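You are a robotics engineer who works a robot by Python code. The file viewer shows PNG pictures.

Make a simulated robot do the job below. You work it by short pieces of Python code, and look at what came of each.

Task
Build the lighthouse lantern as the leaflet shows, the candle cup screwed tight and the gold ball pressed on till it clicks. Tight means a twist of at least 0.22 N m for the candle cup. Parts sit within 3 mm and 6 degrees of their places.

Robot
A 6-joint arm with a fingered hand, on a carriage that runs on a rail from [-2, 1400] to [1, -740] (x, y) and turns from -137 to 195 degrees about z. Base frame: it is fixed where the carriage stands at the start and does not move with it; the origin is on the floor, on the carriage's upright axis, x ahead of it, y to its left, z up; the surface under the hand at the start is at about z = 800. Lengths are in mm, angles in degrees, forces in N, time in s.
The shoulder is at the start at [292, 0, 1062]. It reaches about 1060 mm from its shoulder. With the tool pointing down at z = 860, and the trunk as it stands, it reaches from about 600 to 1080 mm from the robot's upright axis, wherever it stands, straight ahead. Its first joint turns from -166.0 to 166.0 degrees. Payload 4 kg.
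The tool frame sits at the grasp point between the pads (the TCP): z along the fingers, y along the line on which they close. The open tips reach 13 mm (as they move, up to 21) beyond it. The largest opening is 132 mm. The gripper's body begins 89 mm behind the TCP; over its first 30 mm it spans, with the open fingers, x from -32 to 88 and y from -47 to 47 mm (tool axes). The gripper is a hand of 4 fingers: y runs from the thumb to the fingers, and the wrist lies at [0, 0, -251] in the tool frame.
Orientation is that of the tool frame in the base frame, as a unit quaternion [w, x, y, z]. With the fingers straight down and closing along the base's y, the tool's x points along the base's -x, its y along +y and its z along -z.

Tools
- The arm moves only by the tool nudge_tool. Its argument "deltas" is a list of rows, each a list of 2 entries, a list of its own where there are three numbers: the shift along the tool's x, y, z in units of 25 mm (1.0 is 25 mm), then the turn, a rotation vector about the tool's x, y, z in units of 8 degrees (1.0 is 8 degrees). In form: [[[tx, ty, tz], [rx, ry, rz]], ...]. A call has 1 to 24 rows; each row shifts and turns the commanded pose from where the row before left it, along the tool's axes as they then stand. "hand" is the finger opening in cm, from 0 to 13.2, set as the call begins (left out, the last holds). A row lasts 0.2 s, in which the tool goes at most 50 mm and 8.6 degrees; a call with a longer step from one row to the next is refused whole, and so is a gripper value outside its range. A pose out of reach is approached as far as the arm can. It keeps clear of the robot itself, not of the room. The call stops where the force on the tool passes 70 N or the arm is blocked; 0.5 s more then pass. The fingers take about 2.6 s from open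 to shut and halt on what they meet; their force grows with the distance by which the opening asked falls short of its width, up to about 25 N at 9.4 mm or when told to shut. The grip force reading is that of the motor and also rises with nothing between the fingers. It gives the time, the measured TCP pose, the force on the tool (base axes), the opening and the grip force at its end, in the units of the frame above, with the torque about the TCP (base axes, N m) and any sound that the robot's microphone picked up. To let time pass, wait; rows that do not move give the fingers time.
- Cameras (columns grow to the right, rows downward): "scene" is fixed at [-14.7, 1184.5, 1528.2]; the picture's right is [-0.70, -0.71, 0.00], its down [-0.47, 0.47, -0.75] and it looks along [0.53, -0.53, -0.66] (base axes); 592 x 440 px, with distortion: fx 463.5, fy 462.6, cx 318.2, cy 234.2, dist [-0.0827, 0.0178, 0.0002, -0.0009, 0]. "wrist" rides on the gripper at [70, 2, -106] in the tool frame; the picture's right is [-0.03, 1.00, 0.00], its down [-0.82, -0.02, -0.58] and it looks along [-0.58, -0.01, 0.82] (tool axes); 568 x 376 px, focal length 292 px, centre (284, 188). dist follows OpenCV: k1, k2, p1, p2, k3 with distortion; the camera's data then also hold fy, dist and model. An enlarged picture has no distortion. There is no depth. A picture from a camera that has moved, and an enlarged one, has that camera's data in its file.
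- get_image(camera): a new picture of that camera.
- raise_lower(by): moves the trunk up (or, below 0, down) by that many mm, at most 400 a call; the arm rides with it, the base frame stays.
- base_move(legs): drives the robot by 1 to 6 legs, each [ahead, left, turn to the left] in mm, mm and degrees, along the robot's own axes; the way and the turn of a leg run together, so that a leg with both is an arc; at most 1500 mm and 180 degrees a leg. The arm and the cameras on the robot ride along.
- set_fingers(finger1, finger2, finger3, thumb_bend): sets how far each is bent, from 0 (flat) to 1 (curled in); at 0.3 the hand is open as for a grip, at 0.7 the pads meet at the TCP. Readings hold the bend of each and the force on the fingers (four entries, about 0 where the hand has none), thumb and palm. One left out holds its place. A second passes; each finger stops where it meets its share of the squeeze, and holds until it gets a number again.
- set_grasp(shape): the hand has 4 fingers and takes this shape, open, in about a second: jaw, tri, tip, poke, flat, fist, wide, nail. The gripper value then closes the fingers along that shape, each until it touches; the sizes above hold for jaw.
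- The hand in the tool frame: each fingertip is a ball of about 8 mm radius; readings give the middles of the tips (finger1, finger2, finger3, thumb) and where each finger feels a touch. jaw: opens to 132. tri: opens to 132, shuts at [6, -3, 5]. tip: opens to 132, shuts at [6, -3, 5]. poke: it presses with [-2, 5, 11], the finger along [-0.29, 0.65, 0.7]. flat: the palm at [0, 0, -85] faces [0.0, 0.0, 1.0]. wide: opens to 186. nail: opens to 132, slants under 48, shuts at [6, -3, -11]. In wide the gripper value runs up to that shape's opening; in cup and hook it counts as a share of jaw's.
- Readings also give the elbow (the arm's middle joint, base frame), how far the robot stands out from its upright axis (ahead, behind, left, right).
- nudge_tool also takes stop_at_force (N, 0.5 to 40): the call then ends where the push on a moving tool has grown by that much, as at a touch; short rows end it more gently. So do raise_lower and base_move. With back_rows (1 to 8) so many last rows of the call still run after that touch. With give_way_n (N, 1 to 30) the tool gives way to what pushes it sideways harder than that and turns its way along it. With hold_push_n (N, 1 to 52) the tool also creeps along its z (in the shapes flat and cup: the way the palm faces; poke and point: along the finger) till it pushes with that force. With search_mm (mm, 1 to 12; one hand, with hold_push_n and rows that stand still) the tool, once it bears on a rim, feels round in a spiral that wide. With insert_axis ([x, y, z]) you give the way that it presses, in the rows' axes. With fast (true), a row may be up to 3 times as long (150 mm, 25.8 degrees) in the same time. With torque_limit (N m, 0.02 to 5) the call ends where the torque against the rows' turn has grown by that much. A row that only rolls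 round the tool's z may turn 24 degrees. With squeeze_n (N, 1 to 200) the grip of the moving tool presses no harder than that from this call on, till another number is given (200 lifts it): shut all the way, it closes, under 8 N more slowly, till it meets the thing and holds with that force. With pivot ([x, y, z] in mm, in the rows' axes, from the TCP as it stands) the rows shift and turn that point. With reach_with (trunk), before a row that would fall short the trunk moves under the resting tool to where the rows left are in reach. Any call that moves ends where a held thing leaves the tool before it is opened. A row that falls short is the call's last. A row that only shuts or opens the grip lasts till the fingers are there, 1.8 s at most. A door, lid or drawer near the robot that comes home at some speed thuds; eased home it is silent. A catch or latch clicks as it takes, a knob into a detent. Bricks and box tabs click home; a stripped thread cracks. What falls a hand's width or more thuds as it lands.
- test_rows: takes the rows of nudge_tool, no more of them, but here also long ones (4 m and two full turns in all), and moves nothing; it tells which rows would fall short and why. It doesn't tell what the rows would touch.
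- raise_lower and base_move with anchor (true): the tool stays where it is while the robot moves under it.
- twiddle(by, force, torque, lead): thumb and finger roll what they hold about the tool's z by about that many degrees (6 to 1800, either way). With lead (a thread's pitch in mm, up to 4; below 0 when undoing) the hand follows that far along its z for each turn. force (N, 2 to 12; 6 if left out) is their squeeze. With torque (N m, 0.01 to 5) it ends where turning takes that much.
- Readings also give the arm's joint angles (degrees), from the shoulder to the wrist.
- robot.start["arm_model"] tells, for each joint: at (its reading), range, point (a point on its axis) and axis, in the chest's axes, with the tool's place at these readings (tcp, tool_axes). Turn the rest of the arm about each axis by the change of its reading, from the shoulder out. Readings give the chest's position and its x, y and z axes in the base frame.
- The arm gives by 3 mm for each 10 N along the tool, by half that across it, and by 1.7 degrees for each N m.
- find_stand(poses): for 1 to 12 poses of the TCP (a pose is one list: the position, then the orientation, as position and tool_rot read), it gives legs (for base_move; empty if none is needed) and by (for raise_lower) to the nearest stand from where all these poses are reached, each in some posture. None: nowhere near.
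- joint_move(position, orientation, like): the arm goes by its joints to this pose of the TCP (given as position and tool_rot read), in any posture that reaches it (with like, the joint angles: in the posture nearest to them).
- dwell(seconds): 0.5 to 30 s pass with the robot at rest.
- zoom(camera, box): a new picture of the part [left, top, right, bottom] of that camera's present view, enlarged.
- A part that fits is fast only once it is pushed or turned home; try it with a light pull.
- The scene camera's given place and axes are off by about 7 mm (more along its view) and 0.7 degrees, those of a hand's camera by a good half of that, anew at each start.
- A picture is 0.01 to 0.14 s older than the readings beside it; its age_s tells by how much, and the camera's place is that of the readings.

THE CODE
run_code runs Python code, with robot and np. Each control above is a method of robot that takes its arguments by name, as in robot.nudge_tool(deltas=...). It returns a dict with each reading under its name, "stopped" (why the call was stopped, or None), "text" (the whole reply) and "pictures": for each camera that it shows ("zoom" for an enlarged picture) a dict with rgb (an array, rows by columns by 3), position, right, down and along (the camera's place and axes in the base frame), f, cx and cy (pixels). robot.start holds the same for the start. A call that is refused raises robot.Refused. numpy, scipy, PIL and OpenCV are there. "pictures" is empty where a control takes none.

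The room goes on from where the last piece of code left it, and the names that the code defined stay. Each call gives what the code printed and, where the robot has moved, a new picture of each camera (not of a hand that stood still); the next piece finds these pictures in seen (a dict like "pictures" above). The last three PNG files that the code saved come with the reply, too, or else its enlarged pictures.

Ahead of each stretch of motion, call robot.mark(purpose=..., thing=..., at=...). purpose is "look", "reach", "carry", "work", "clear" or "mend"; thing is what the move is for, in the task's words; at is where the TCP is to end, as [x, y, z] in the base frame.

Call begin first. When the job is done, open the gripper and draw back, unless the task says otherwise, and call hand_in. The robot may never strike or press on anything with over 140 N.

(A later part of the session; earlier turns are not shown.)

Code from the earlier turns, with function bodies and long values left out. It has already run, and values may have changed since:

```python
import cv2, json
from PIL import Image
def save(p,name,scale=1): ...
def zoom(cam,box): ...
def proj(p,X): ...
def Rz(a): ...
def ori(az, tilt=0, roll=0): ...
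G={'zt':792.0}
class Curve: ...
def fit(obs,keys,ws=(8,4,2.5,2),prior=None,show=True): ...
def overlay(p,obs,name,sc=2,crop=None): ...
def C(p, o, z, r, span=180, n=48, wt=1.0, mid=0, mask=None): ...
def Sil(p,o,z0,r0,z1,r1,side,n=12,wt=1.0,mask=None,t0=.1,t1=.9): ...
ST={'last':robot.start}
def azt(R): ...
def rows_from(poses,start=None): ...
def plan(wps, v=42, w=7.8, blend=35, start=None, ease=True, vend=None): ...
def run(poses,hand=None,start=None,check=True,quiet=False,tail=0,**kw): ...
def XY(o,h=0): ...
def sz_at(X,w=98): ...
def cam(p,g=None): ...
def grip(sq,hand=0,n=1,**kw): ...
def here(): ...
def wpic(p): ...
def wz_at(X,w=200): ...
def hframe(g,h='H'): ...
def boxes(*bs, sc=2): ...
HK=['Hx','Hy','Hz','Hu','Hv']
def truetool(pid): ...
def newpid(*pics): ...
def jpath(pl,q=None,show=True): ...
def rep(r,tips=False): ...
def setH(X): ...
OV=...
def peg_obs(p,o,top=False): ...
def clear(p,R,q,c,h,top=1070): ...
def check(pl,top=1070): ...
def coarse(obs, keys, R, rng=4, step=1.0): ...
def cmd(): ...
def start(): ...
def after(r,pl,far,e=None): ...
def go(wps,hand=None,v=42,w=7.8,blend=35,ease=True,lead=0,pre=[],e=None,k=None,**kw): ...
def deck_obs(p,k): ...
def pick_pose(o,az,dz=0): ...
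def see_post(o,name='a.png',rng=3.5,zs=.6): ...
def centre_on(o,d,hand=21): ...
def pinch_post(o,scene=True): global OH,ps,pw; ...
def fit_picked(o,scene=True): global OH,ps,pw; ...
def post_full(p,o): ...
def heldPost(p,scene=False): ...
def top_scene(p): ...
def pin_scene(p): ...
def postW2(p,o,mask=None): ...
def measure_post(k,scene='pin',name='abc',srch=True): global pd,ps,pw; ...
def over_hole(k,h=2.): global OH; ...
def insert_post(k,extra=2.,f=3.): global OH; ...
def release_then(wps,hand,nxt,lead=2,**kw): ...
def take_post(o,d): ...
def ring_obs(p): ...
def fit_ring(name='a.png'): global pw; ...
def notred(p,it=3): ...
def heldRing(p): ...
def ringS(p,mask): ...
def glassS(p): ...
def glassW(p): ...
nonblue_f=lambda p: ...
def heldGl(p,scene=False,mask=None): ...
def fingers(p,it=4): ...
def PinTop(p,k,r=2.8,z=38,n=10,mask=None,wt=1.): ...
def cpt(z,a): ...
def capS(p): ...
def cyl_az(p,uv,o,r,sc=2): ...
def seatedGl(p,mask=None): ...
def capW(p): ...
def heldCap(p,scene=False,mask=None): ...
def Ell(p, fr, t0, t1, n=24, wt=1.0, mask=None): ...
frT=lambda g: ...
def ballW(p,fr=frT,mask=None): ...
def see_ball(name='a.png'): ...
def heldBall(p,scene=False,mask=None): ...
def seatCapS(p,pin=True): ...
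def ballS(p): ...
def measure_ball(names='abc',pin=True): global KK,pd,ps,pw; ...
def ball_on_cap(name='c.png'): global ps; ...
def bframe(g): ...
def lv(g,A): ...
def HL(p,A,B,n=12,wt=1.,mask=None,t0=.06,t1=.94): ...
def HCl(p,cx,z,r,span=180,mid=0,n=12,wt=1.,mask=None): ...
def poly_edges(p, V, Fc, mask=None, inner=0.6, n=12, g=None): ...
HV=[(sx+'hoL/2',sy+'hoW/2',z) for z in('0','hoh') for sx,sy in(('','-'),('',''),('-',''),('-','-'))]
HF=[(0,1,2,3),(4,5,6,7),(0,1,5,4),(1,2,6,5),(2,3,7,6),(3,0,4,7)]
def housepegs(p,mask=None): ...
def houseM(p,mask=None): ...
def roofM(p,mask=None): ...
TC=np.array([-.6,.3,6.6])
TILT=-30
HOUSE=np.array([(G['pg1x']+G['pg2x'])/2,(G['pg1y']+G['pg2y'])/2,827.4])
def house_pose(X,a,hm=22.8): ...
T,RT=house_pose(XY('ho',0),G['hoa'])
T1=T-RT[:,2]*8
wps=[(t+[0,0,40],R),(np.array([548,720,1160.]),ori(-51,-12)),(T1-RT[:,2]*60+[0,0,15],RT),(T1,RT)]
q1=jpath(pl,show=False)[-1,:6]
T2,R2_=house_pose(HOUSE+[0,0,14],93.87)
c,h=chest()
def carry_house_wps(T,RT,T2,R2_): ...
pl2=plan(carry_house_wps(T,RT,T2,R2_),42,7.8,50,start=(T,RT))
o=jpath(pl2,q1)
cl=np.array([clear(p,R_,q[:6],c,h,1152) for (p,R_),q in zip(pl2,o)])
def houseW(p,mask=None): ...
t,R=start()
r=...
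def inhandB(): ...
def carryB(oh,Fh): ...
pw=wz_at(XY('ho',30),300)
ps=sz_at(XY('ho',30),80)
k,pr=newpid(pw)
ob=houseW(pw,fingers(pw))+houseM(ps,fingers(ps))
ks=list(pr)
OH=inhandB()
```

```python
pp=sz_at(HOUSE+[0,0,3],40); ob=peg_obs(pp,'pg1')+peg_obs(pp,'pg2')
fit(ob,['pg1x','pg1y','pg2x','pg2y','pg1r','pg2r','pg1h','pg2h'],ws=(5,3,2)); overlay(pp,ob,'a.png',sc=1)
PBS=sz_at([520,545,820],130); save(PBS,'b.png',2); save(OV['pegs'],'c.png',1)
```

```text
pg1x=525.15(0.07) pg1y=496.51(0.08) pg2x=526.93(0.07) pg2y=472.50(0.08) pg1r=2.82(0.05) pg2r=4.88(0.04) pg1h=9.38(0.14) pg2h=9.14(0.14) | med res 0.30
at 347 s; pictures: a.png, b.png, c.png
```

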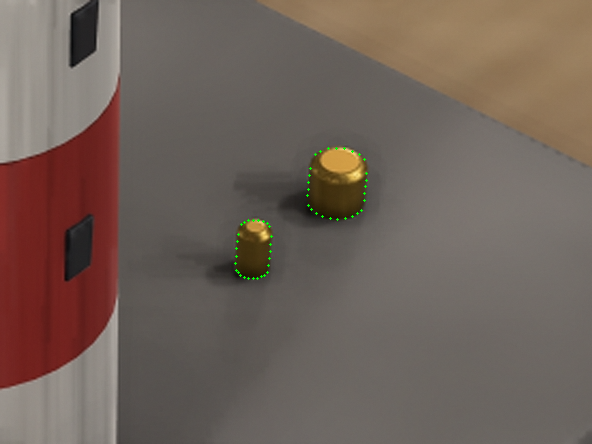

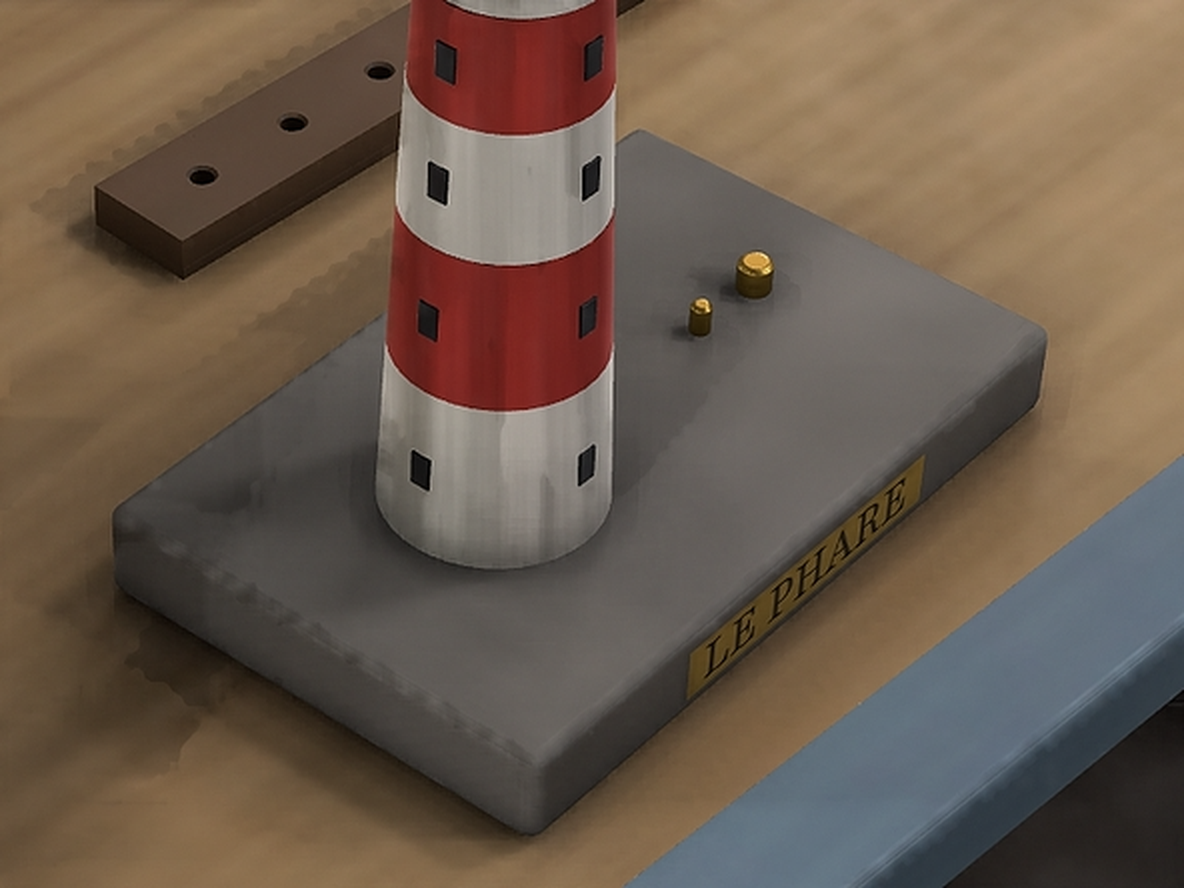

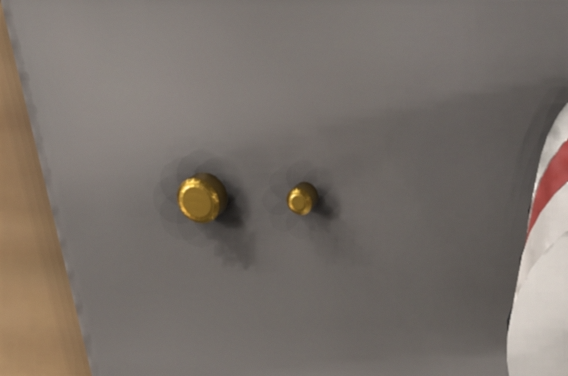

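```python
G.update(Bx=520.,By=544.5,Ba=93.9,BL=216.,BW=137.,Br=3.)
def BE(p,A,B,n=24,mask=None,t0=.08,t1=.92,wt=1.):
    # outline of a rounded edge of the base; A,B: corner signs (sx,sy,top)
    def fn(g,c,t):
        Q=Rz(g['Ba']); r=g['Br']; o=np.array([g['Bx'],g['By'],g['zt']])
        a,b=[o+Q@np.array([s[0]*(g['BL']/2-r),s[1]*(g['BW']/2-r),g['baseh']-r if s[2] else r]) for s in(A,B)]
        X=a+(b-a)*t[:,None]; nn=np.cross(b-a,X-c['position']); nn/=np.linalg.norm(nn,axis=1)[:,None]
        nn*=np.sign(nn[0]@((a+b)/2-o-[0,0,14])); return X+r*nn
    return Curve(p,fn,np.linspace(t0,t1,n),wt,mask)
ob=[BE(PBS,(-1,-1,1),(-1,1,1)),BE(PBS,(1,-1,1),(-1,-1,1),t1=.42),BE(PBS,(1,-1,0),(1,1,0)),BE(PBS,(1,1,0),(-1,1,0)),BE(PBS,(1,-1,0),(1,-1,1),n=8),BE(PBS,(-1,1,0),(-1,1,1),n=8)]
ob+=[Sil(PBS,'T1','T1z','T1rb','T1z+T1h','T1rt',s) for s in(-1,1)]+[C(PBS,'T1','T1z','T1rb',span=75,n=24)]
fit(ob,['Bx','By','Ba','BL','BW','Br','T1x','T1y'],ws=(14,8,4,2),prior={'Br':(3,1)}); overlay(PBS,ob,'a.png')
HOUSE=np.array([(G['pg1x']+G['pg2x'])/2,(G['pg1y']+G['pg2y'])/2,G['zt']+G['baseh']]); print(HOUSE)
carryB(*OH)
def placeB(X,a):
    t,R=here(); o,F=bframe(G); Q=Rz(a)@F.T; return np.array(X)+Q@(t-o),Q@ST['cmd'][1]
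t,R=start(); T2,R2_=placeB(HOUSE+[0,0,13.5],93.95); print(T2,azt(R2_))
wps=[(t+[0,0,45],R),(np.array([668,720,970.]),ori(-68,TILT)),(np.array([658,510,945.]),R2_),(T2+[35,-8,12],R2_),(T2,R2_)]
pl=plan(wps,42,7.8,50,start=start()); cl=check(pl,1152); print(cl.round(0).T)
```

```text
Bx=522.07(0.07) By=542.02(0.07) Ba=93.97(0.07) BL=219.35(0.42) BW=140.26(0.36) Br=4.51(0.39) T1x=519.77(0.10) T1y=581.91(0.11) | med res 0.10
[526.04 484.51 827.39]
[525.92 481.99 869.8 ] [-85.14 -30.22   0.38]
end [ 99.  34. 112.  35.  52. -52.   0.] min|J6| 52.0 J5 31.0 37.0 J7 -52.0 -29.0 max step [4. 3. 6. 1. 4. 5.] err 0.0 rows 18
   clearance forearm,wrist,hand [50. 67. 23.] at rows [ 4  9 16]
[[ 97.  93.  73.  58.  50.  50.  57.  61.  64.  69.  82. 101. 117. 125. 129. 134. 127. 123.]
 [132. 125. 109.  98.  90.  86.  86.  82.  73.  67.  71.  84.  94.  95.  90.  88.  81.  77.]
 [165. 146. 120.  99.  85.  78.  77.  64.  51.  34.  25.  32.  42.  48.  31.  24.  23.  24.]]
at 347 s; pictures: a.png
```

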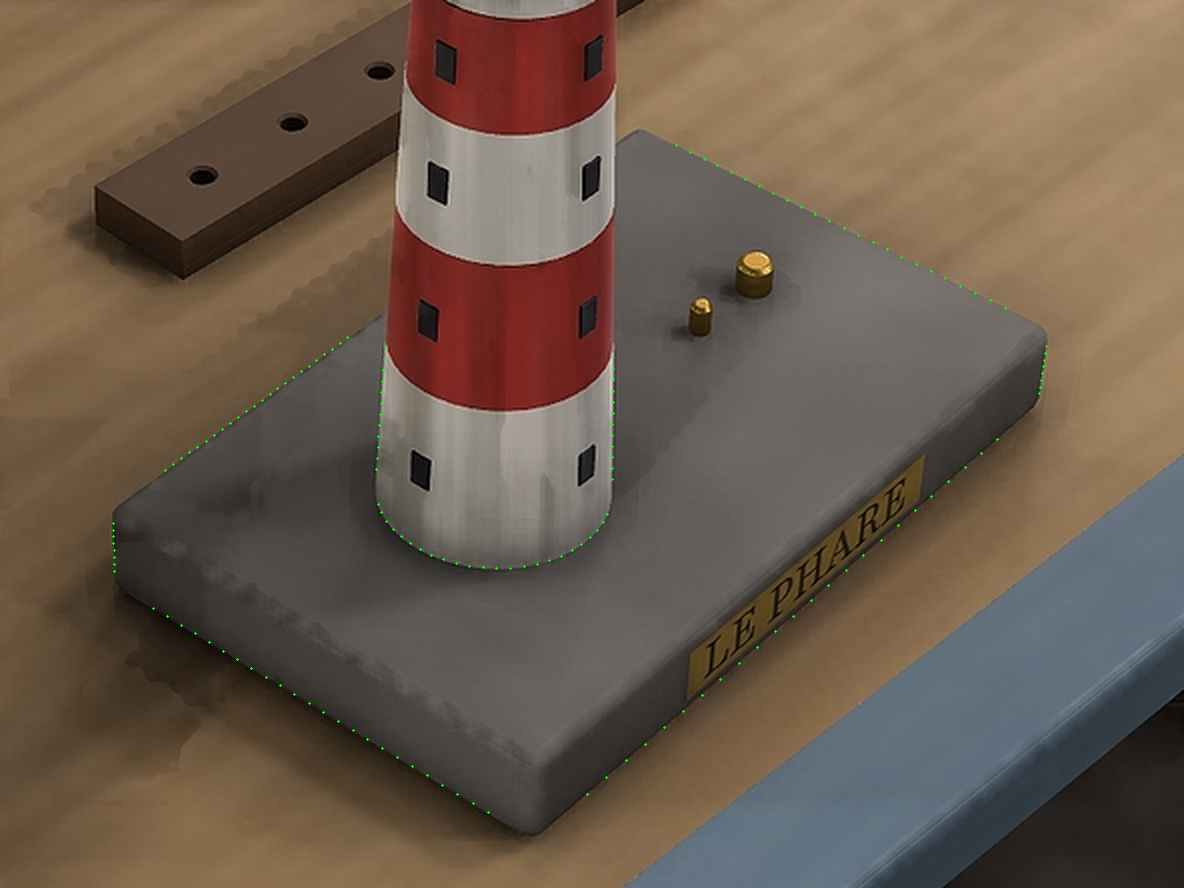

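```python
robot.mark(purpose='carry',thing='house',at=list(T2-[0,0,13.5]))
r=go(wps,blend=50,e=np.array([2.2,-.6,.9])); print(r['fingertips'],r['touch'])
carryB(*OH); pw=wpic(zoom('wrist',[84,0,484,264.8])); save(pw,'a.png',2); ps=sz_at(HOUSE+[0,0,25],80); save(ps,'c.png',2); save(sz_at([520,500,980],200),'b.png',2)
```

```text
t 351.4 p [523.9 481.6 869.3] ori [-85.11 -30.09   0.22] F [-0.1, -0.1, -0.2] T [-0.01, 0.03, 0.01] w 37.4 ff [6.7, 6.1, 5.7, 0.0, 7.1, 0.0] q [ 99.3  34.2 112.9  35.4  52.1 -51.8] []
  est [526.31 481.91 870.05] [-85.08 -30.19   0.38] reading-cmd [-0.21 -0.91  0.15]
[[17.8, 26.6, 5.7], [-18.6, 27.4, 5.5], [-17.7, -27.3, 5.3], [19.3, -25.5, 5.8]] [[18.6, 21.9, 5.0], [-18.3, 20.7, 4.9], [-19.4, -21.5, 4.9], [17.8, -20.3, 6.4]]
at 351 s; pictures: scene, wrist, a.png, c.png, b.png
```

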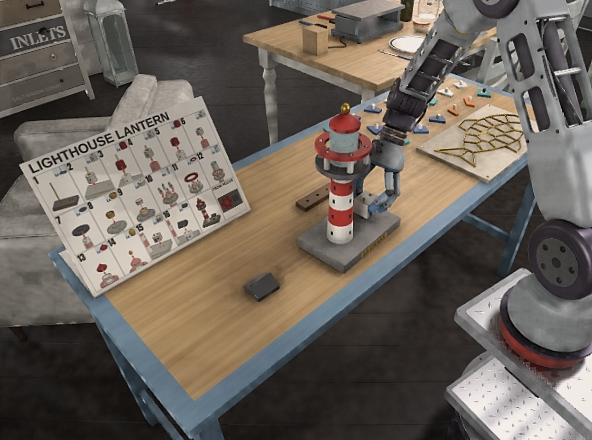

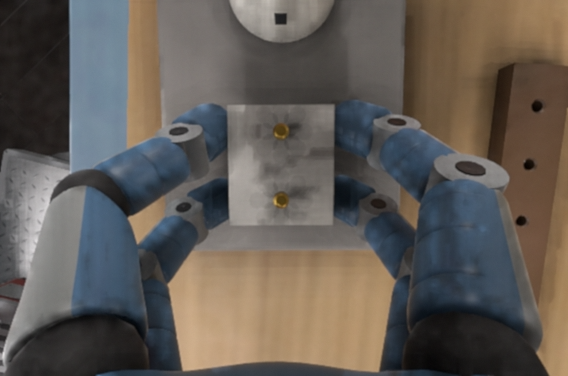

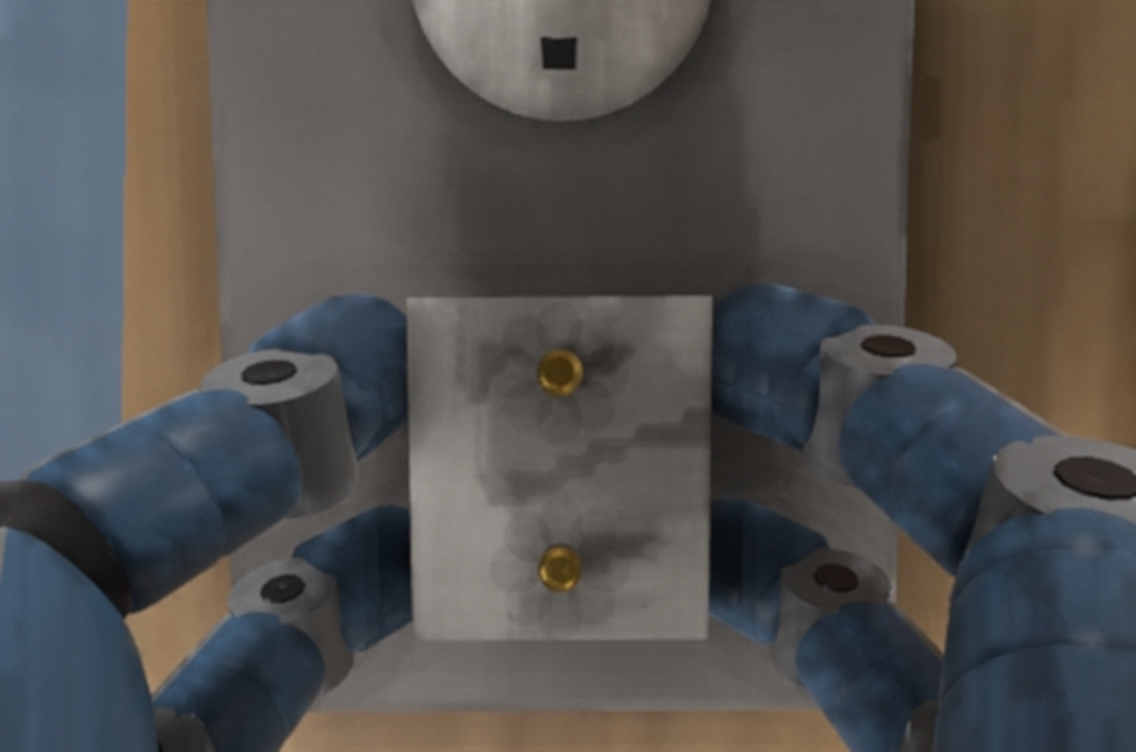

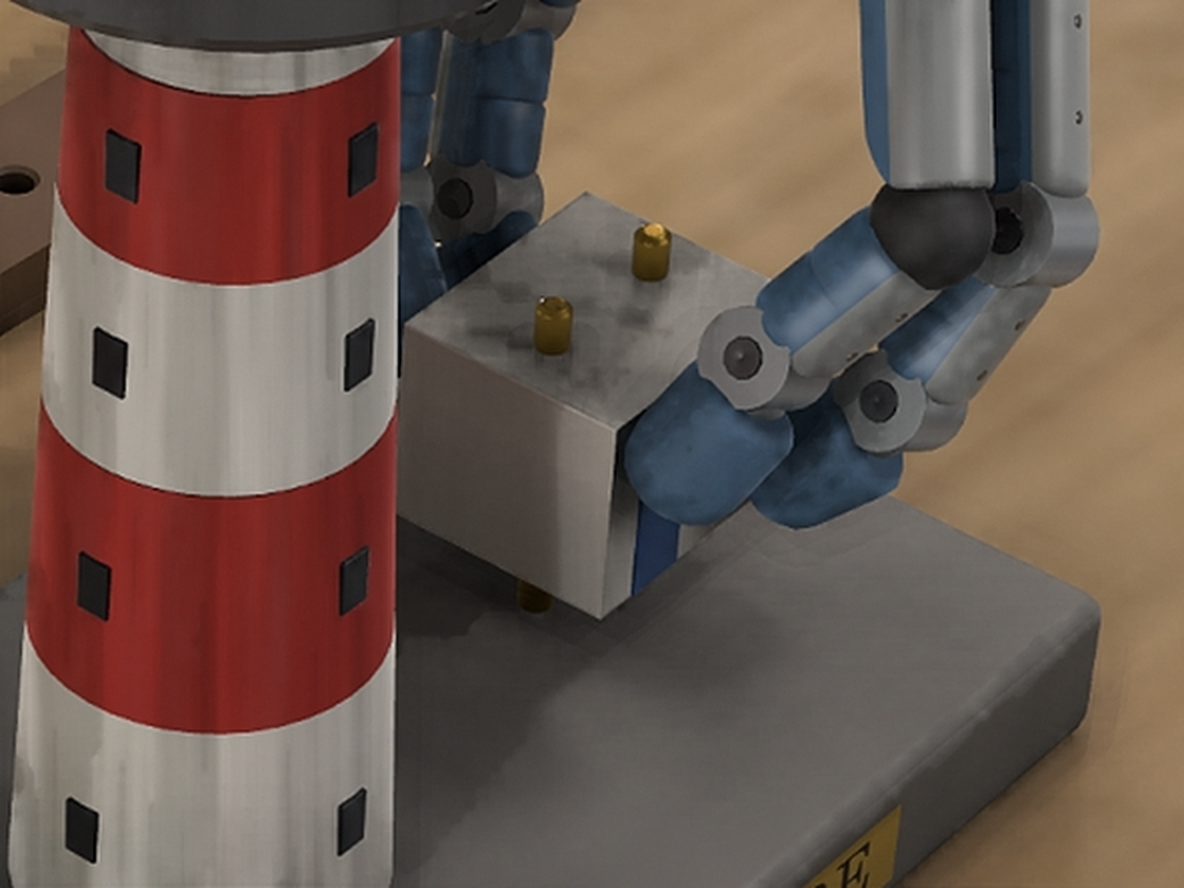

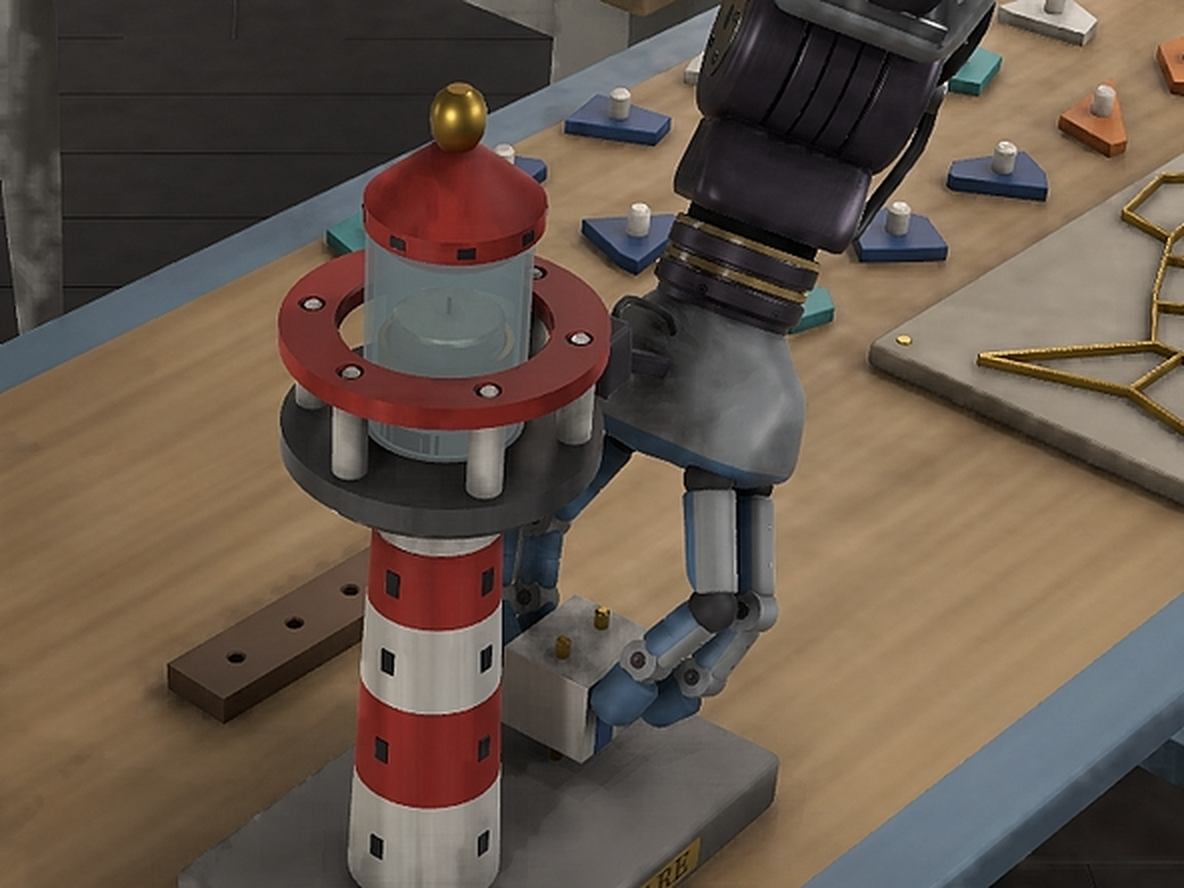

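```python
k,pr=newpid(pw); 
for i in range(3): pr[f'{k}_{i}']=(0,3)
mF=boxes((0,280,408,752),(715,280,1136,752))
od=[BE(pw,(1,-1,1),(-1,-1,1),n=60,mask=boxes((0,270,1136,752))),BE(pw,(1,1,1),(-1,1,1),n=60,mask=boxes((0,270,1136,752))),BE(pw,(-1,-1,1),(-1,1,1),n=24,t0=.2,t1=.8),C(pw,'T1','T1z','T1rb',span=55,n=24)]
fit(od,list(pr),ws=(10,6,3,2),prior=pr); e0=ST['est']; ST['est']=truetool(k); carryB(*OH); ST['est']=e0
ow=houseW(pw); mS=boxes((0,0,403,888),(620,305,910,530),(745,200,1100,400)); osn=houseM(ps,mS)
fit(od+ow,HK+['Ha']+list(pr),ws=(5,3,2),prior=pr); print('wrist only',hframe(G)[0]-HOUSE)
fit(od+ow+osn,HK+['Ha']+list(pr),ws=(6,3,2),prior=pr); print('both',hframe(G)[0]-HOUSE)
overlay(pw,od+ow,'a.png'); overlay(ps,osn+[C(ps,'pg1','zt+baseh','pg1r',span=70,n=8)],'b.png')
```

```text
v77_0=-0.35(0.41) v77_1=-0.28(0.39) v77_2=0.81(0.12) v77_3=0.08(0.12) v77_4=0.08(0.11) v77_5=-0.06(0.09) | med res 0.16
Hx=526.07(0.29) Hy=484.03(0.25) Hz=842.26(0.20) Hu=0.17(0.38) Hv=0.36(0.38) Ha=93.88(0.15) v77_0=-0.35(0.41) v77_1=-0.28(0.39) v77_2=0.81(0.12) v77_3=0.08(0.12) v77_4=0.08(0.11) v77_5=-0.06(0.09) | med res 0.18
wrist only [ 0.03 -0.47 14.88]
Hx=526.05(0.15) Hy=484.36(0.14) Hz=842.20(0.11) Hu=0.35(0.19) Hv=0.00(0.15) Ha=93.93(0.11) v77_0=-0.14(0.26) v77_1=-0.08(0.29) v77_2=0.81(0.11) v77_3=0.02(0.09) v77_4=0.13(0.09) v77_5=-0.03(0.07) | med res 0.21
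both [ 0.01 -0.15 14.81]
at 351 s; pictures: a.png, b.png
```

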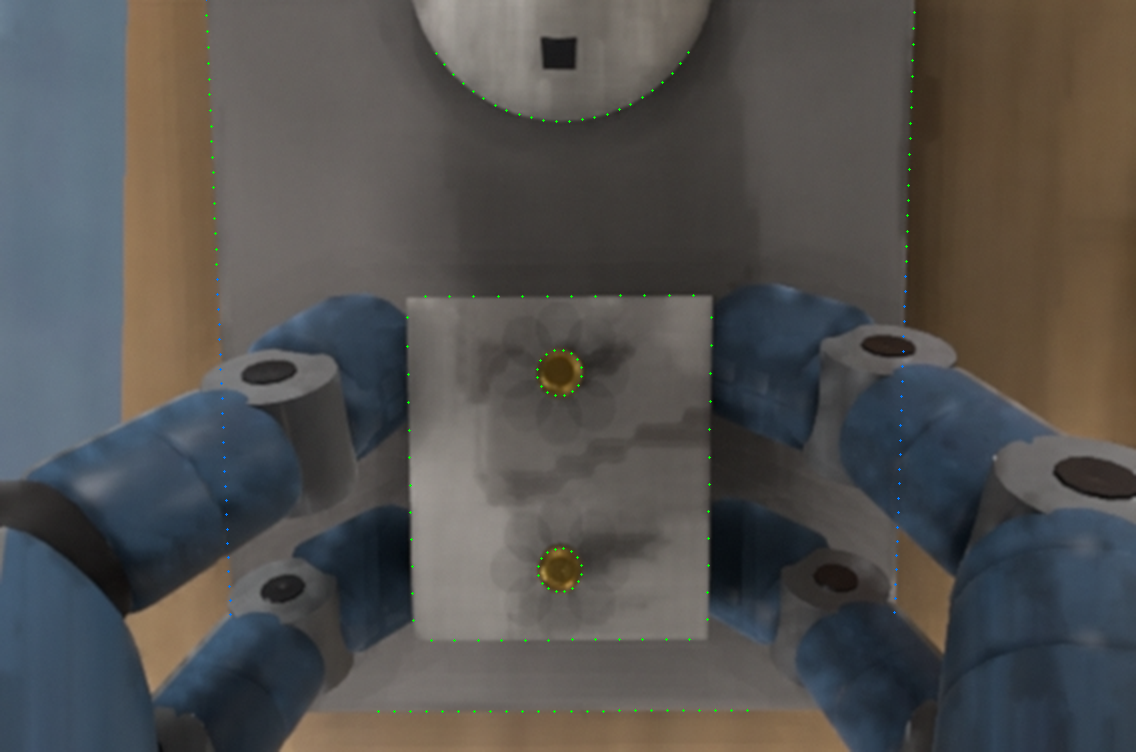

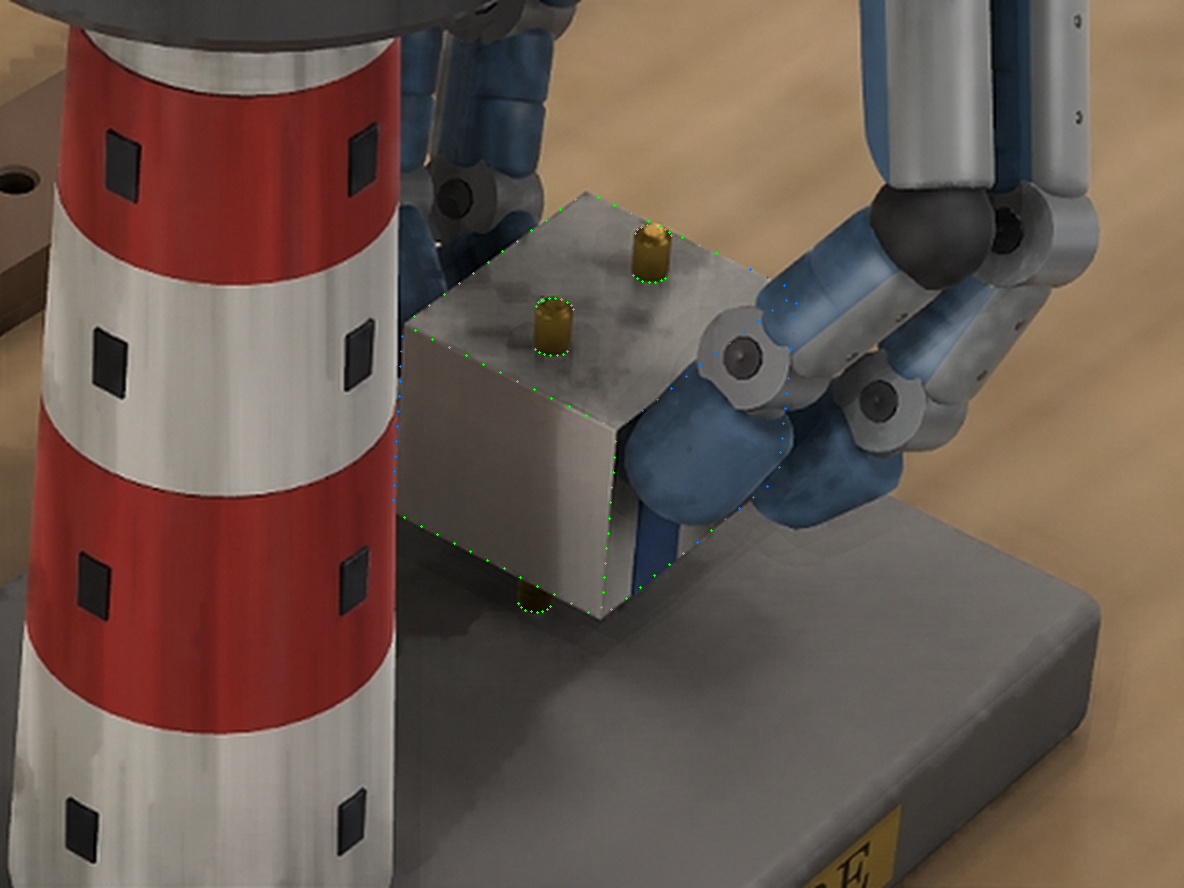

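```python
ST['est']=truetool(k); OH=inhandB(); t,R=start()
pl=[placeB(HOUSE+[0,0,z],93.97) for z in(12,9.5,7.5,5,2.5,.3,-1.8)]
e=t-ST['cmd'][0]; r=run(pl,start=(t,R),stop_at_force=3.5); after(r,pl,False,e); carryB(*OH); print('house over base by command',hframe(G)[0]-HOUSE)
ps=sz_at(HOUSE+[0,0,25],80); mS=boxes((0,0,403,888),(620,370,910,610),(745,270,1100,470)); osn=houseM(ps,mS); fit(osn,['Hx','Hy','Hz','Ha'],ws=(8,4,2),prior={'Hx':(HOUSE[0],.4),'Hy':(HOUSE[1],.4)}); overlay(ps,osn,'b.png'); print(hframe(G)[0]-HOUSE)
```

```text
t 353.6 p [523.9 482.1 854.4] ori [-85.2  -30.08   0.87] F [-0.6, -0.1, 1.4] T [0.05, 0.03, 0.01] w 37.4 ff [7.0, 6.0, 5.9, 0.0, 7.3, 0.0] q [ 99.4  35.7 113.3  36.7  50.3 -53.9] ["stopped in row 7: the force on the tool changed by as much as was asked; the commanded pose now lies on the row's line, as far along as the tool got"]
house over base by command [ 0.04 -0.16 -0.12]
Hx=526.39(0.26) Hy=484.71(0.32) Hz=827.74(0.32) Ha=94.16(0.16) | med res 0.24
[0.35 0.21 0.35]
at 354 s; pictures: scene, wrist, b.png
```

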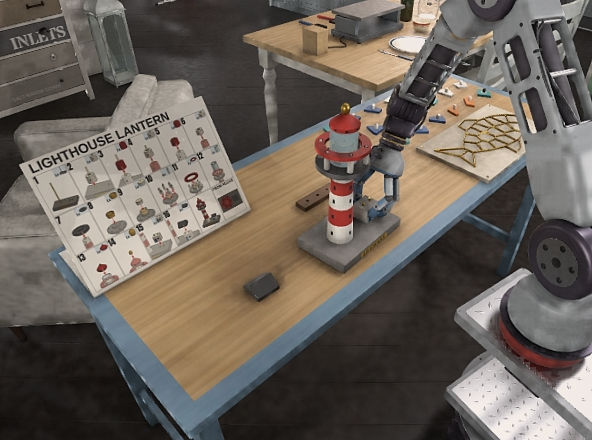

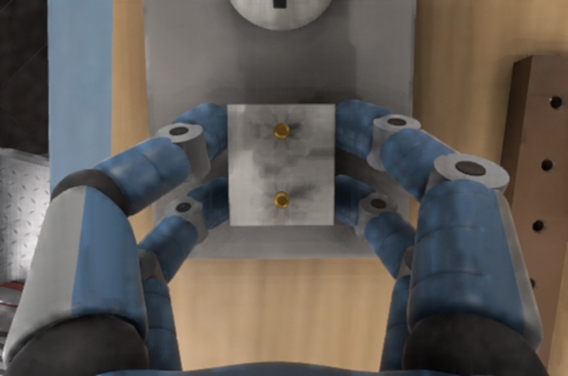

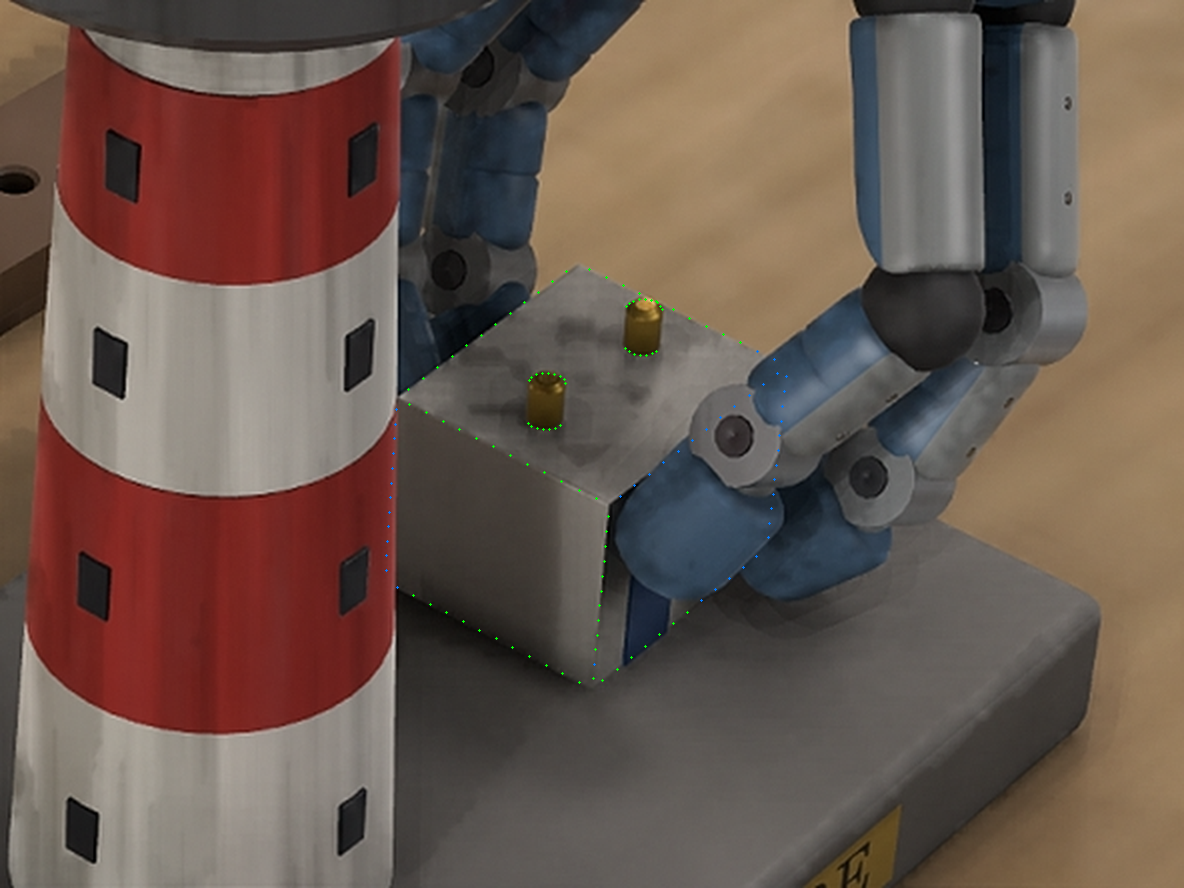

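```python
t,R=here(); ph_=sz_at(t-R[:,2]*170,150); im=overlay(ph_,[],None); c=cam(ph_)
def draw(X,col):
    for a in proj(c,X): cv2.circle(im,(int(a[0]*2),int(a[1]*2)),1,col,-1)
a=np.radians(np.arange(0,360,6))
for z,r_ in[(-150,31),(-170,31),(-185,31)]: draw(t+np.c_[r_*np.cos(a),r_*np.sin(a),z+0*a]@R.T,(0,255,0))
s=np.linspace(-1,1,24)
for z,hx,hy,col in[(-89,32,47,(255,255,0)),(-119,32,47,(255,0,255)),(-138,32,47,(0,255,255)),(-205,38,38,(255,128,0))]:
    X=np.r_[np.c_[s*hx,0*s+hy],np.c_[s*hx,0*s-hy],np.c_[0*s+hx,s*hy],np.c_[0*s-hx,s*hy]]; draw(t+np.c_[X,np.full(len(X),z)]@R.T,col)
draw(t+np.c_[0*s,0*s,s*130-130]@R.T,(255,0,0))
Image.fromarray(im).save('a.png')
```

```text
at 354 s; pictures: a.png
```

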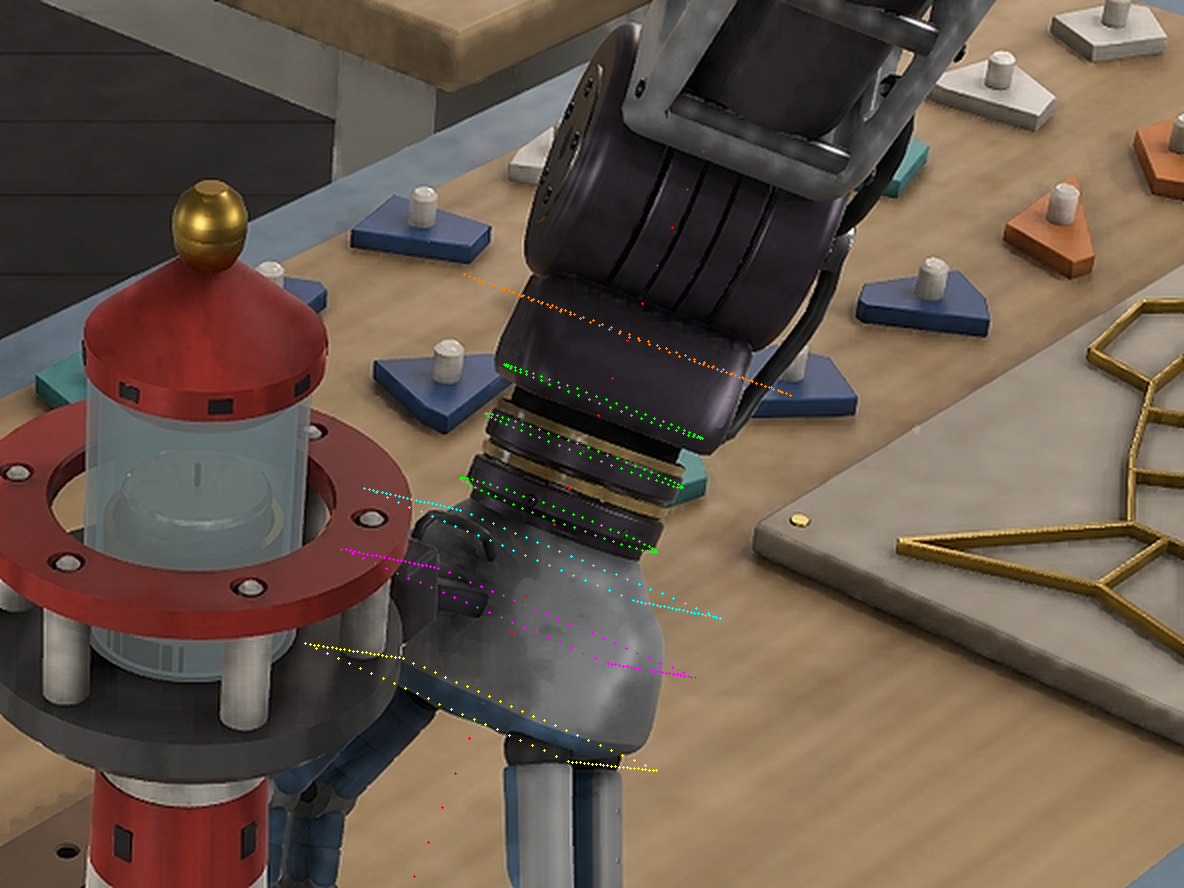

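```python
G.update(Sx=HOUSE[0]+.15,Sy=HOUSE[1],Sa=94.05)
ROLL=6
def roof_pose(X,a,hm=13.2): R=ori(a-90,0,ROLL); return np.array(X)+[0,0,hm]-R@TC,R
t,R=start(); T,RT=roof_pose(XY('rf',0),G['rfa']); T1=T+[0,0,12]
wps=[(t-R[:,2]*48,R),(np.array([425,452,912.]),ori(-58,-20)),(np.array([372,565,912.]),ori(-28,-6,2)),(np.array([405,705,905.]),ori(-6,0,ROLL)),(T1+[-8,-6,48],RT),(T1,RT)]
pl=plan(wps,42,7.8,50,start=start()); cl=check(pl,1152); print(cl.round(0).T); print(T,[p.round(0) for p,_ in pl]); print(robot.test_rows(deltas=rows_from(pl,start())[:24])['text'][:200])
```

```text
end [ 53.  38. 107.  10.  33. -70.   0.] min|J6| 30.0 J5 9.0 35.0 J7 -71.0 -52.0 max step [7. 5. 7. 5. 4. 4.] err 0.0 rows 19
   clearance forearm,wrist,hand [49. 31. 18.] at rows [10 10  8]
[[134. 149. 142. 134. 123. 105.  81.  60.  52.  49.  49.  56.  66.  69.  72.  80.  91.  88.  85.]
 [ 87.  98.  93.  89.  82.  69.  50.  37.  33.  32.  31.  39.  49.  53.  58.  73.  90.  93.  93.]
 [ 28.  33.  33.  46.  53.  48.  43.  27.  18.  25.  21.  28.  39.  40.  49.  72.  93. 104. 112.]]
[539.8  798.89 818.57] [array([526., 471., 874.]), array([517., 458., 898.]), array([490., 456., 903.]), array([463., 454., 907.]), array([438., 457., 910.]), array([418., 470., 912.]), array([405., 495., 912.]), array([392., 521., 912.]), array([381., 549., 912.]), array([379., 582., 911.]), array([385., 620., 909.]), array([395., 660., 907.]), array([410., 696., 904.]), array([436., 726., 899.]), array([469., 749., 892.]), array([502., 773., 885.]), array([530., 792., 870.]), array([537., 797., 845.]), array([540., 799., 831.])]
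every row is in reach
fingertips at the last pose, as now bent (base frame): [[521.0, 828.0, 826.0], [557.0, 827.0, 826.0], [555.0, 773.0, 820.0], [518.0, 775.0, 821.0]]
at 354 s; pictures: scene, wrist
```

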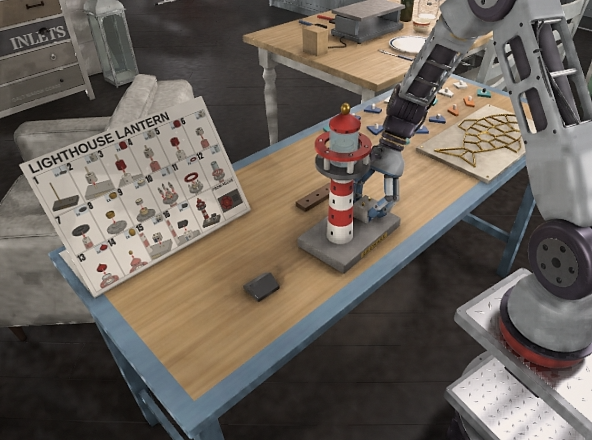

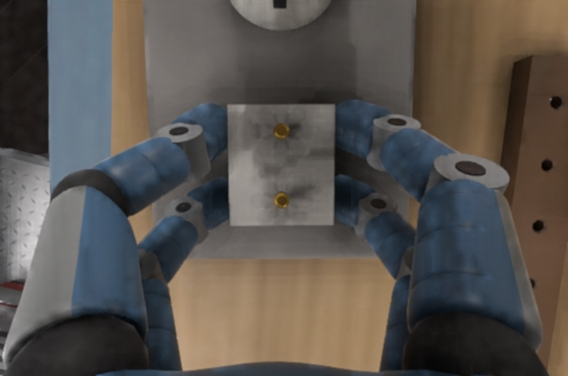

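```python
wps[2]=(np.array([360,565,912.]),ori(-28,-6,2)); wps[3]=(np.array([398,708,905.]),ori(-6,0,ROLL))
pl=plan(wps,42,7.8,50,start=start()); cl=check(pl,1152); assert cl.min()>22
r=release_then(wps,78,dict(was='house',purpose='reach',thing='house roof',at=list(T)),blend=50,e=np.array([1.6,-1.3,.9]))
ps=sz_at(HOUSE+[0,0,25],80); setH(HOUSE); G['Ha']=94.; osn=houseM(ps,boxes((0,0,403,888))); fit(osn,['Hx','Hy','Hz','Ha'],ws=(8,4,2),prior={'Hz':(HOUSE[2],.1)}); overlay(ps,osn,'c.png',sc=1); print(hframe(G)[0]-HOUSE)
setH(XY('rf',0)); G['Ha']=G['rfa']; pw=wz_at(XY('rf',12),300); k,pr=newpid(pw); ob=roofM(pw,fingers(pw))
for i in range(3): pr[f'{k}_{i}']=(0,3)
coarse(ob,[k+'_0',k+'_1'],None,3,.5); fit(ob,list(pr),ws=(5,3,2),prior=pr); ST['est']=truetool(k); overlay(pw,ob,'a.png'); t,R=here(); print(t-T,azt(R),'est-cmd',t-ST['cmd'][0]); save(sz_at(XY('rf',25),98),'b.png',2)
```

```text
end [ 53.  38. 107.  10.  33. -70.   0.] min|J6| 29.0 J5 9.0 35.0 J7 -70.0 -52.0 max step [7. 4. 7. 5. 4. 3.] err 0.0 rows 20
   clearance forearm,wrist,hand [60. 42. 27.] at rows [10 10  8]
opened 77.5 355.2
t 359.7 p [539.  798.1 829.2] ori [-1.96 -0.11  6.31] F [-0.4, 0.6, 0.4] T [0.01, 0.03, -0.03] w 77.8 ff [0.0, 0.0, 0.1, 0.0, 0.1, 0.1] q [ 52.7  37.8 107.   10.1  32.6 -69.9] []
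  est [540.26 798.97 830.76] [-1.89  0.03  5.99] reading-cmd [ 0.34 -2.17 -0.66]
Hx=526.57(0.07) Hy=484.32(0.09) Hz=827.39(0.07) Ha=94.17(0.14) | med res 0.14
[ 0.53 -0.19  0.  ]
v78_0=-0.03(0.24) v78_1=-0.44(0.35) v78_2=-0.30(0.15) v78_3=0.13(0.14) v78_4=0.04(0.10) v78_5=-0.04(0.08) | med res 0.20
[ 0.36 -0.16 11.87] [-1.93 -0.01  6.12] est-cmd [ 1.5  -1.54  0.57]
at 360 s; pictures: scene, wrist, c.png, a.png, b.png
```

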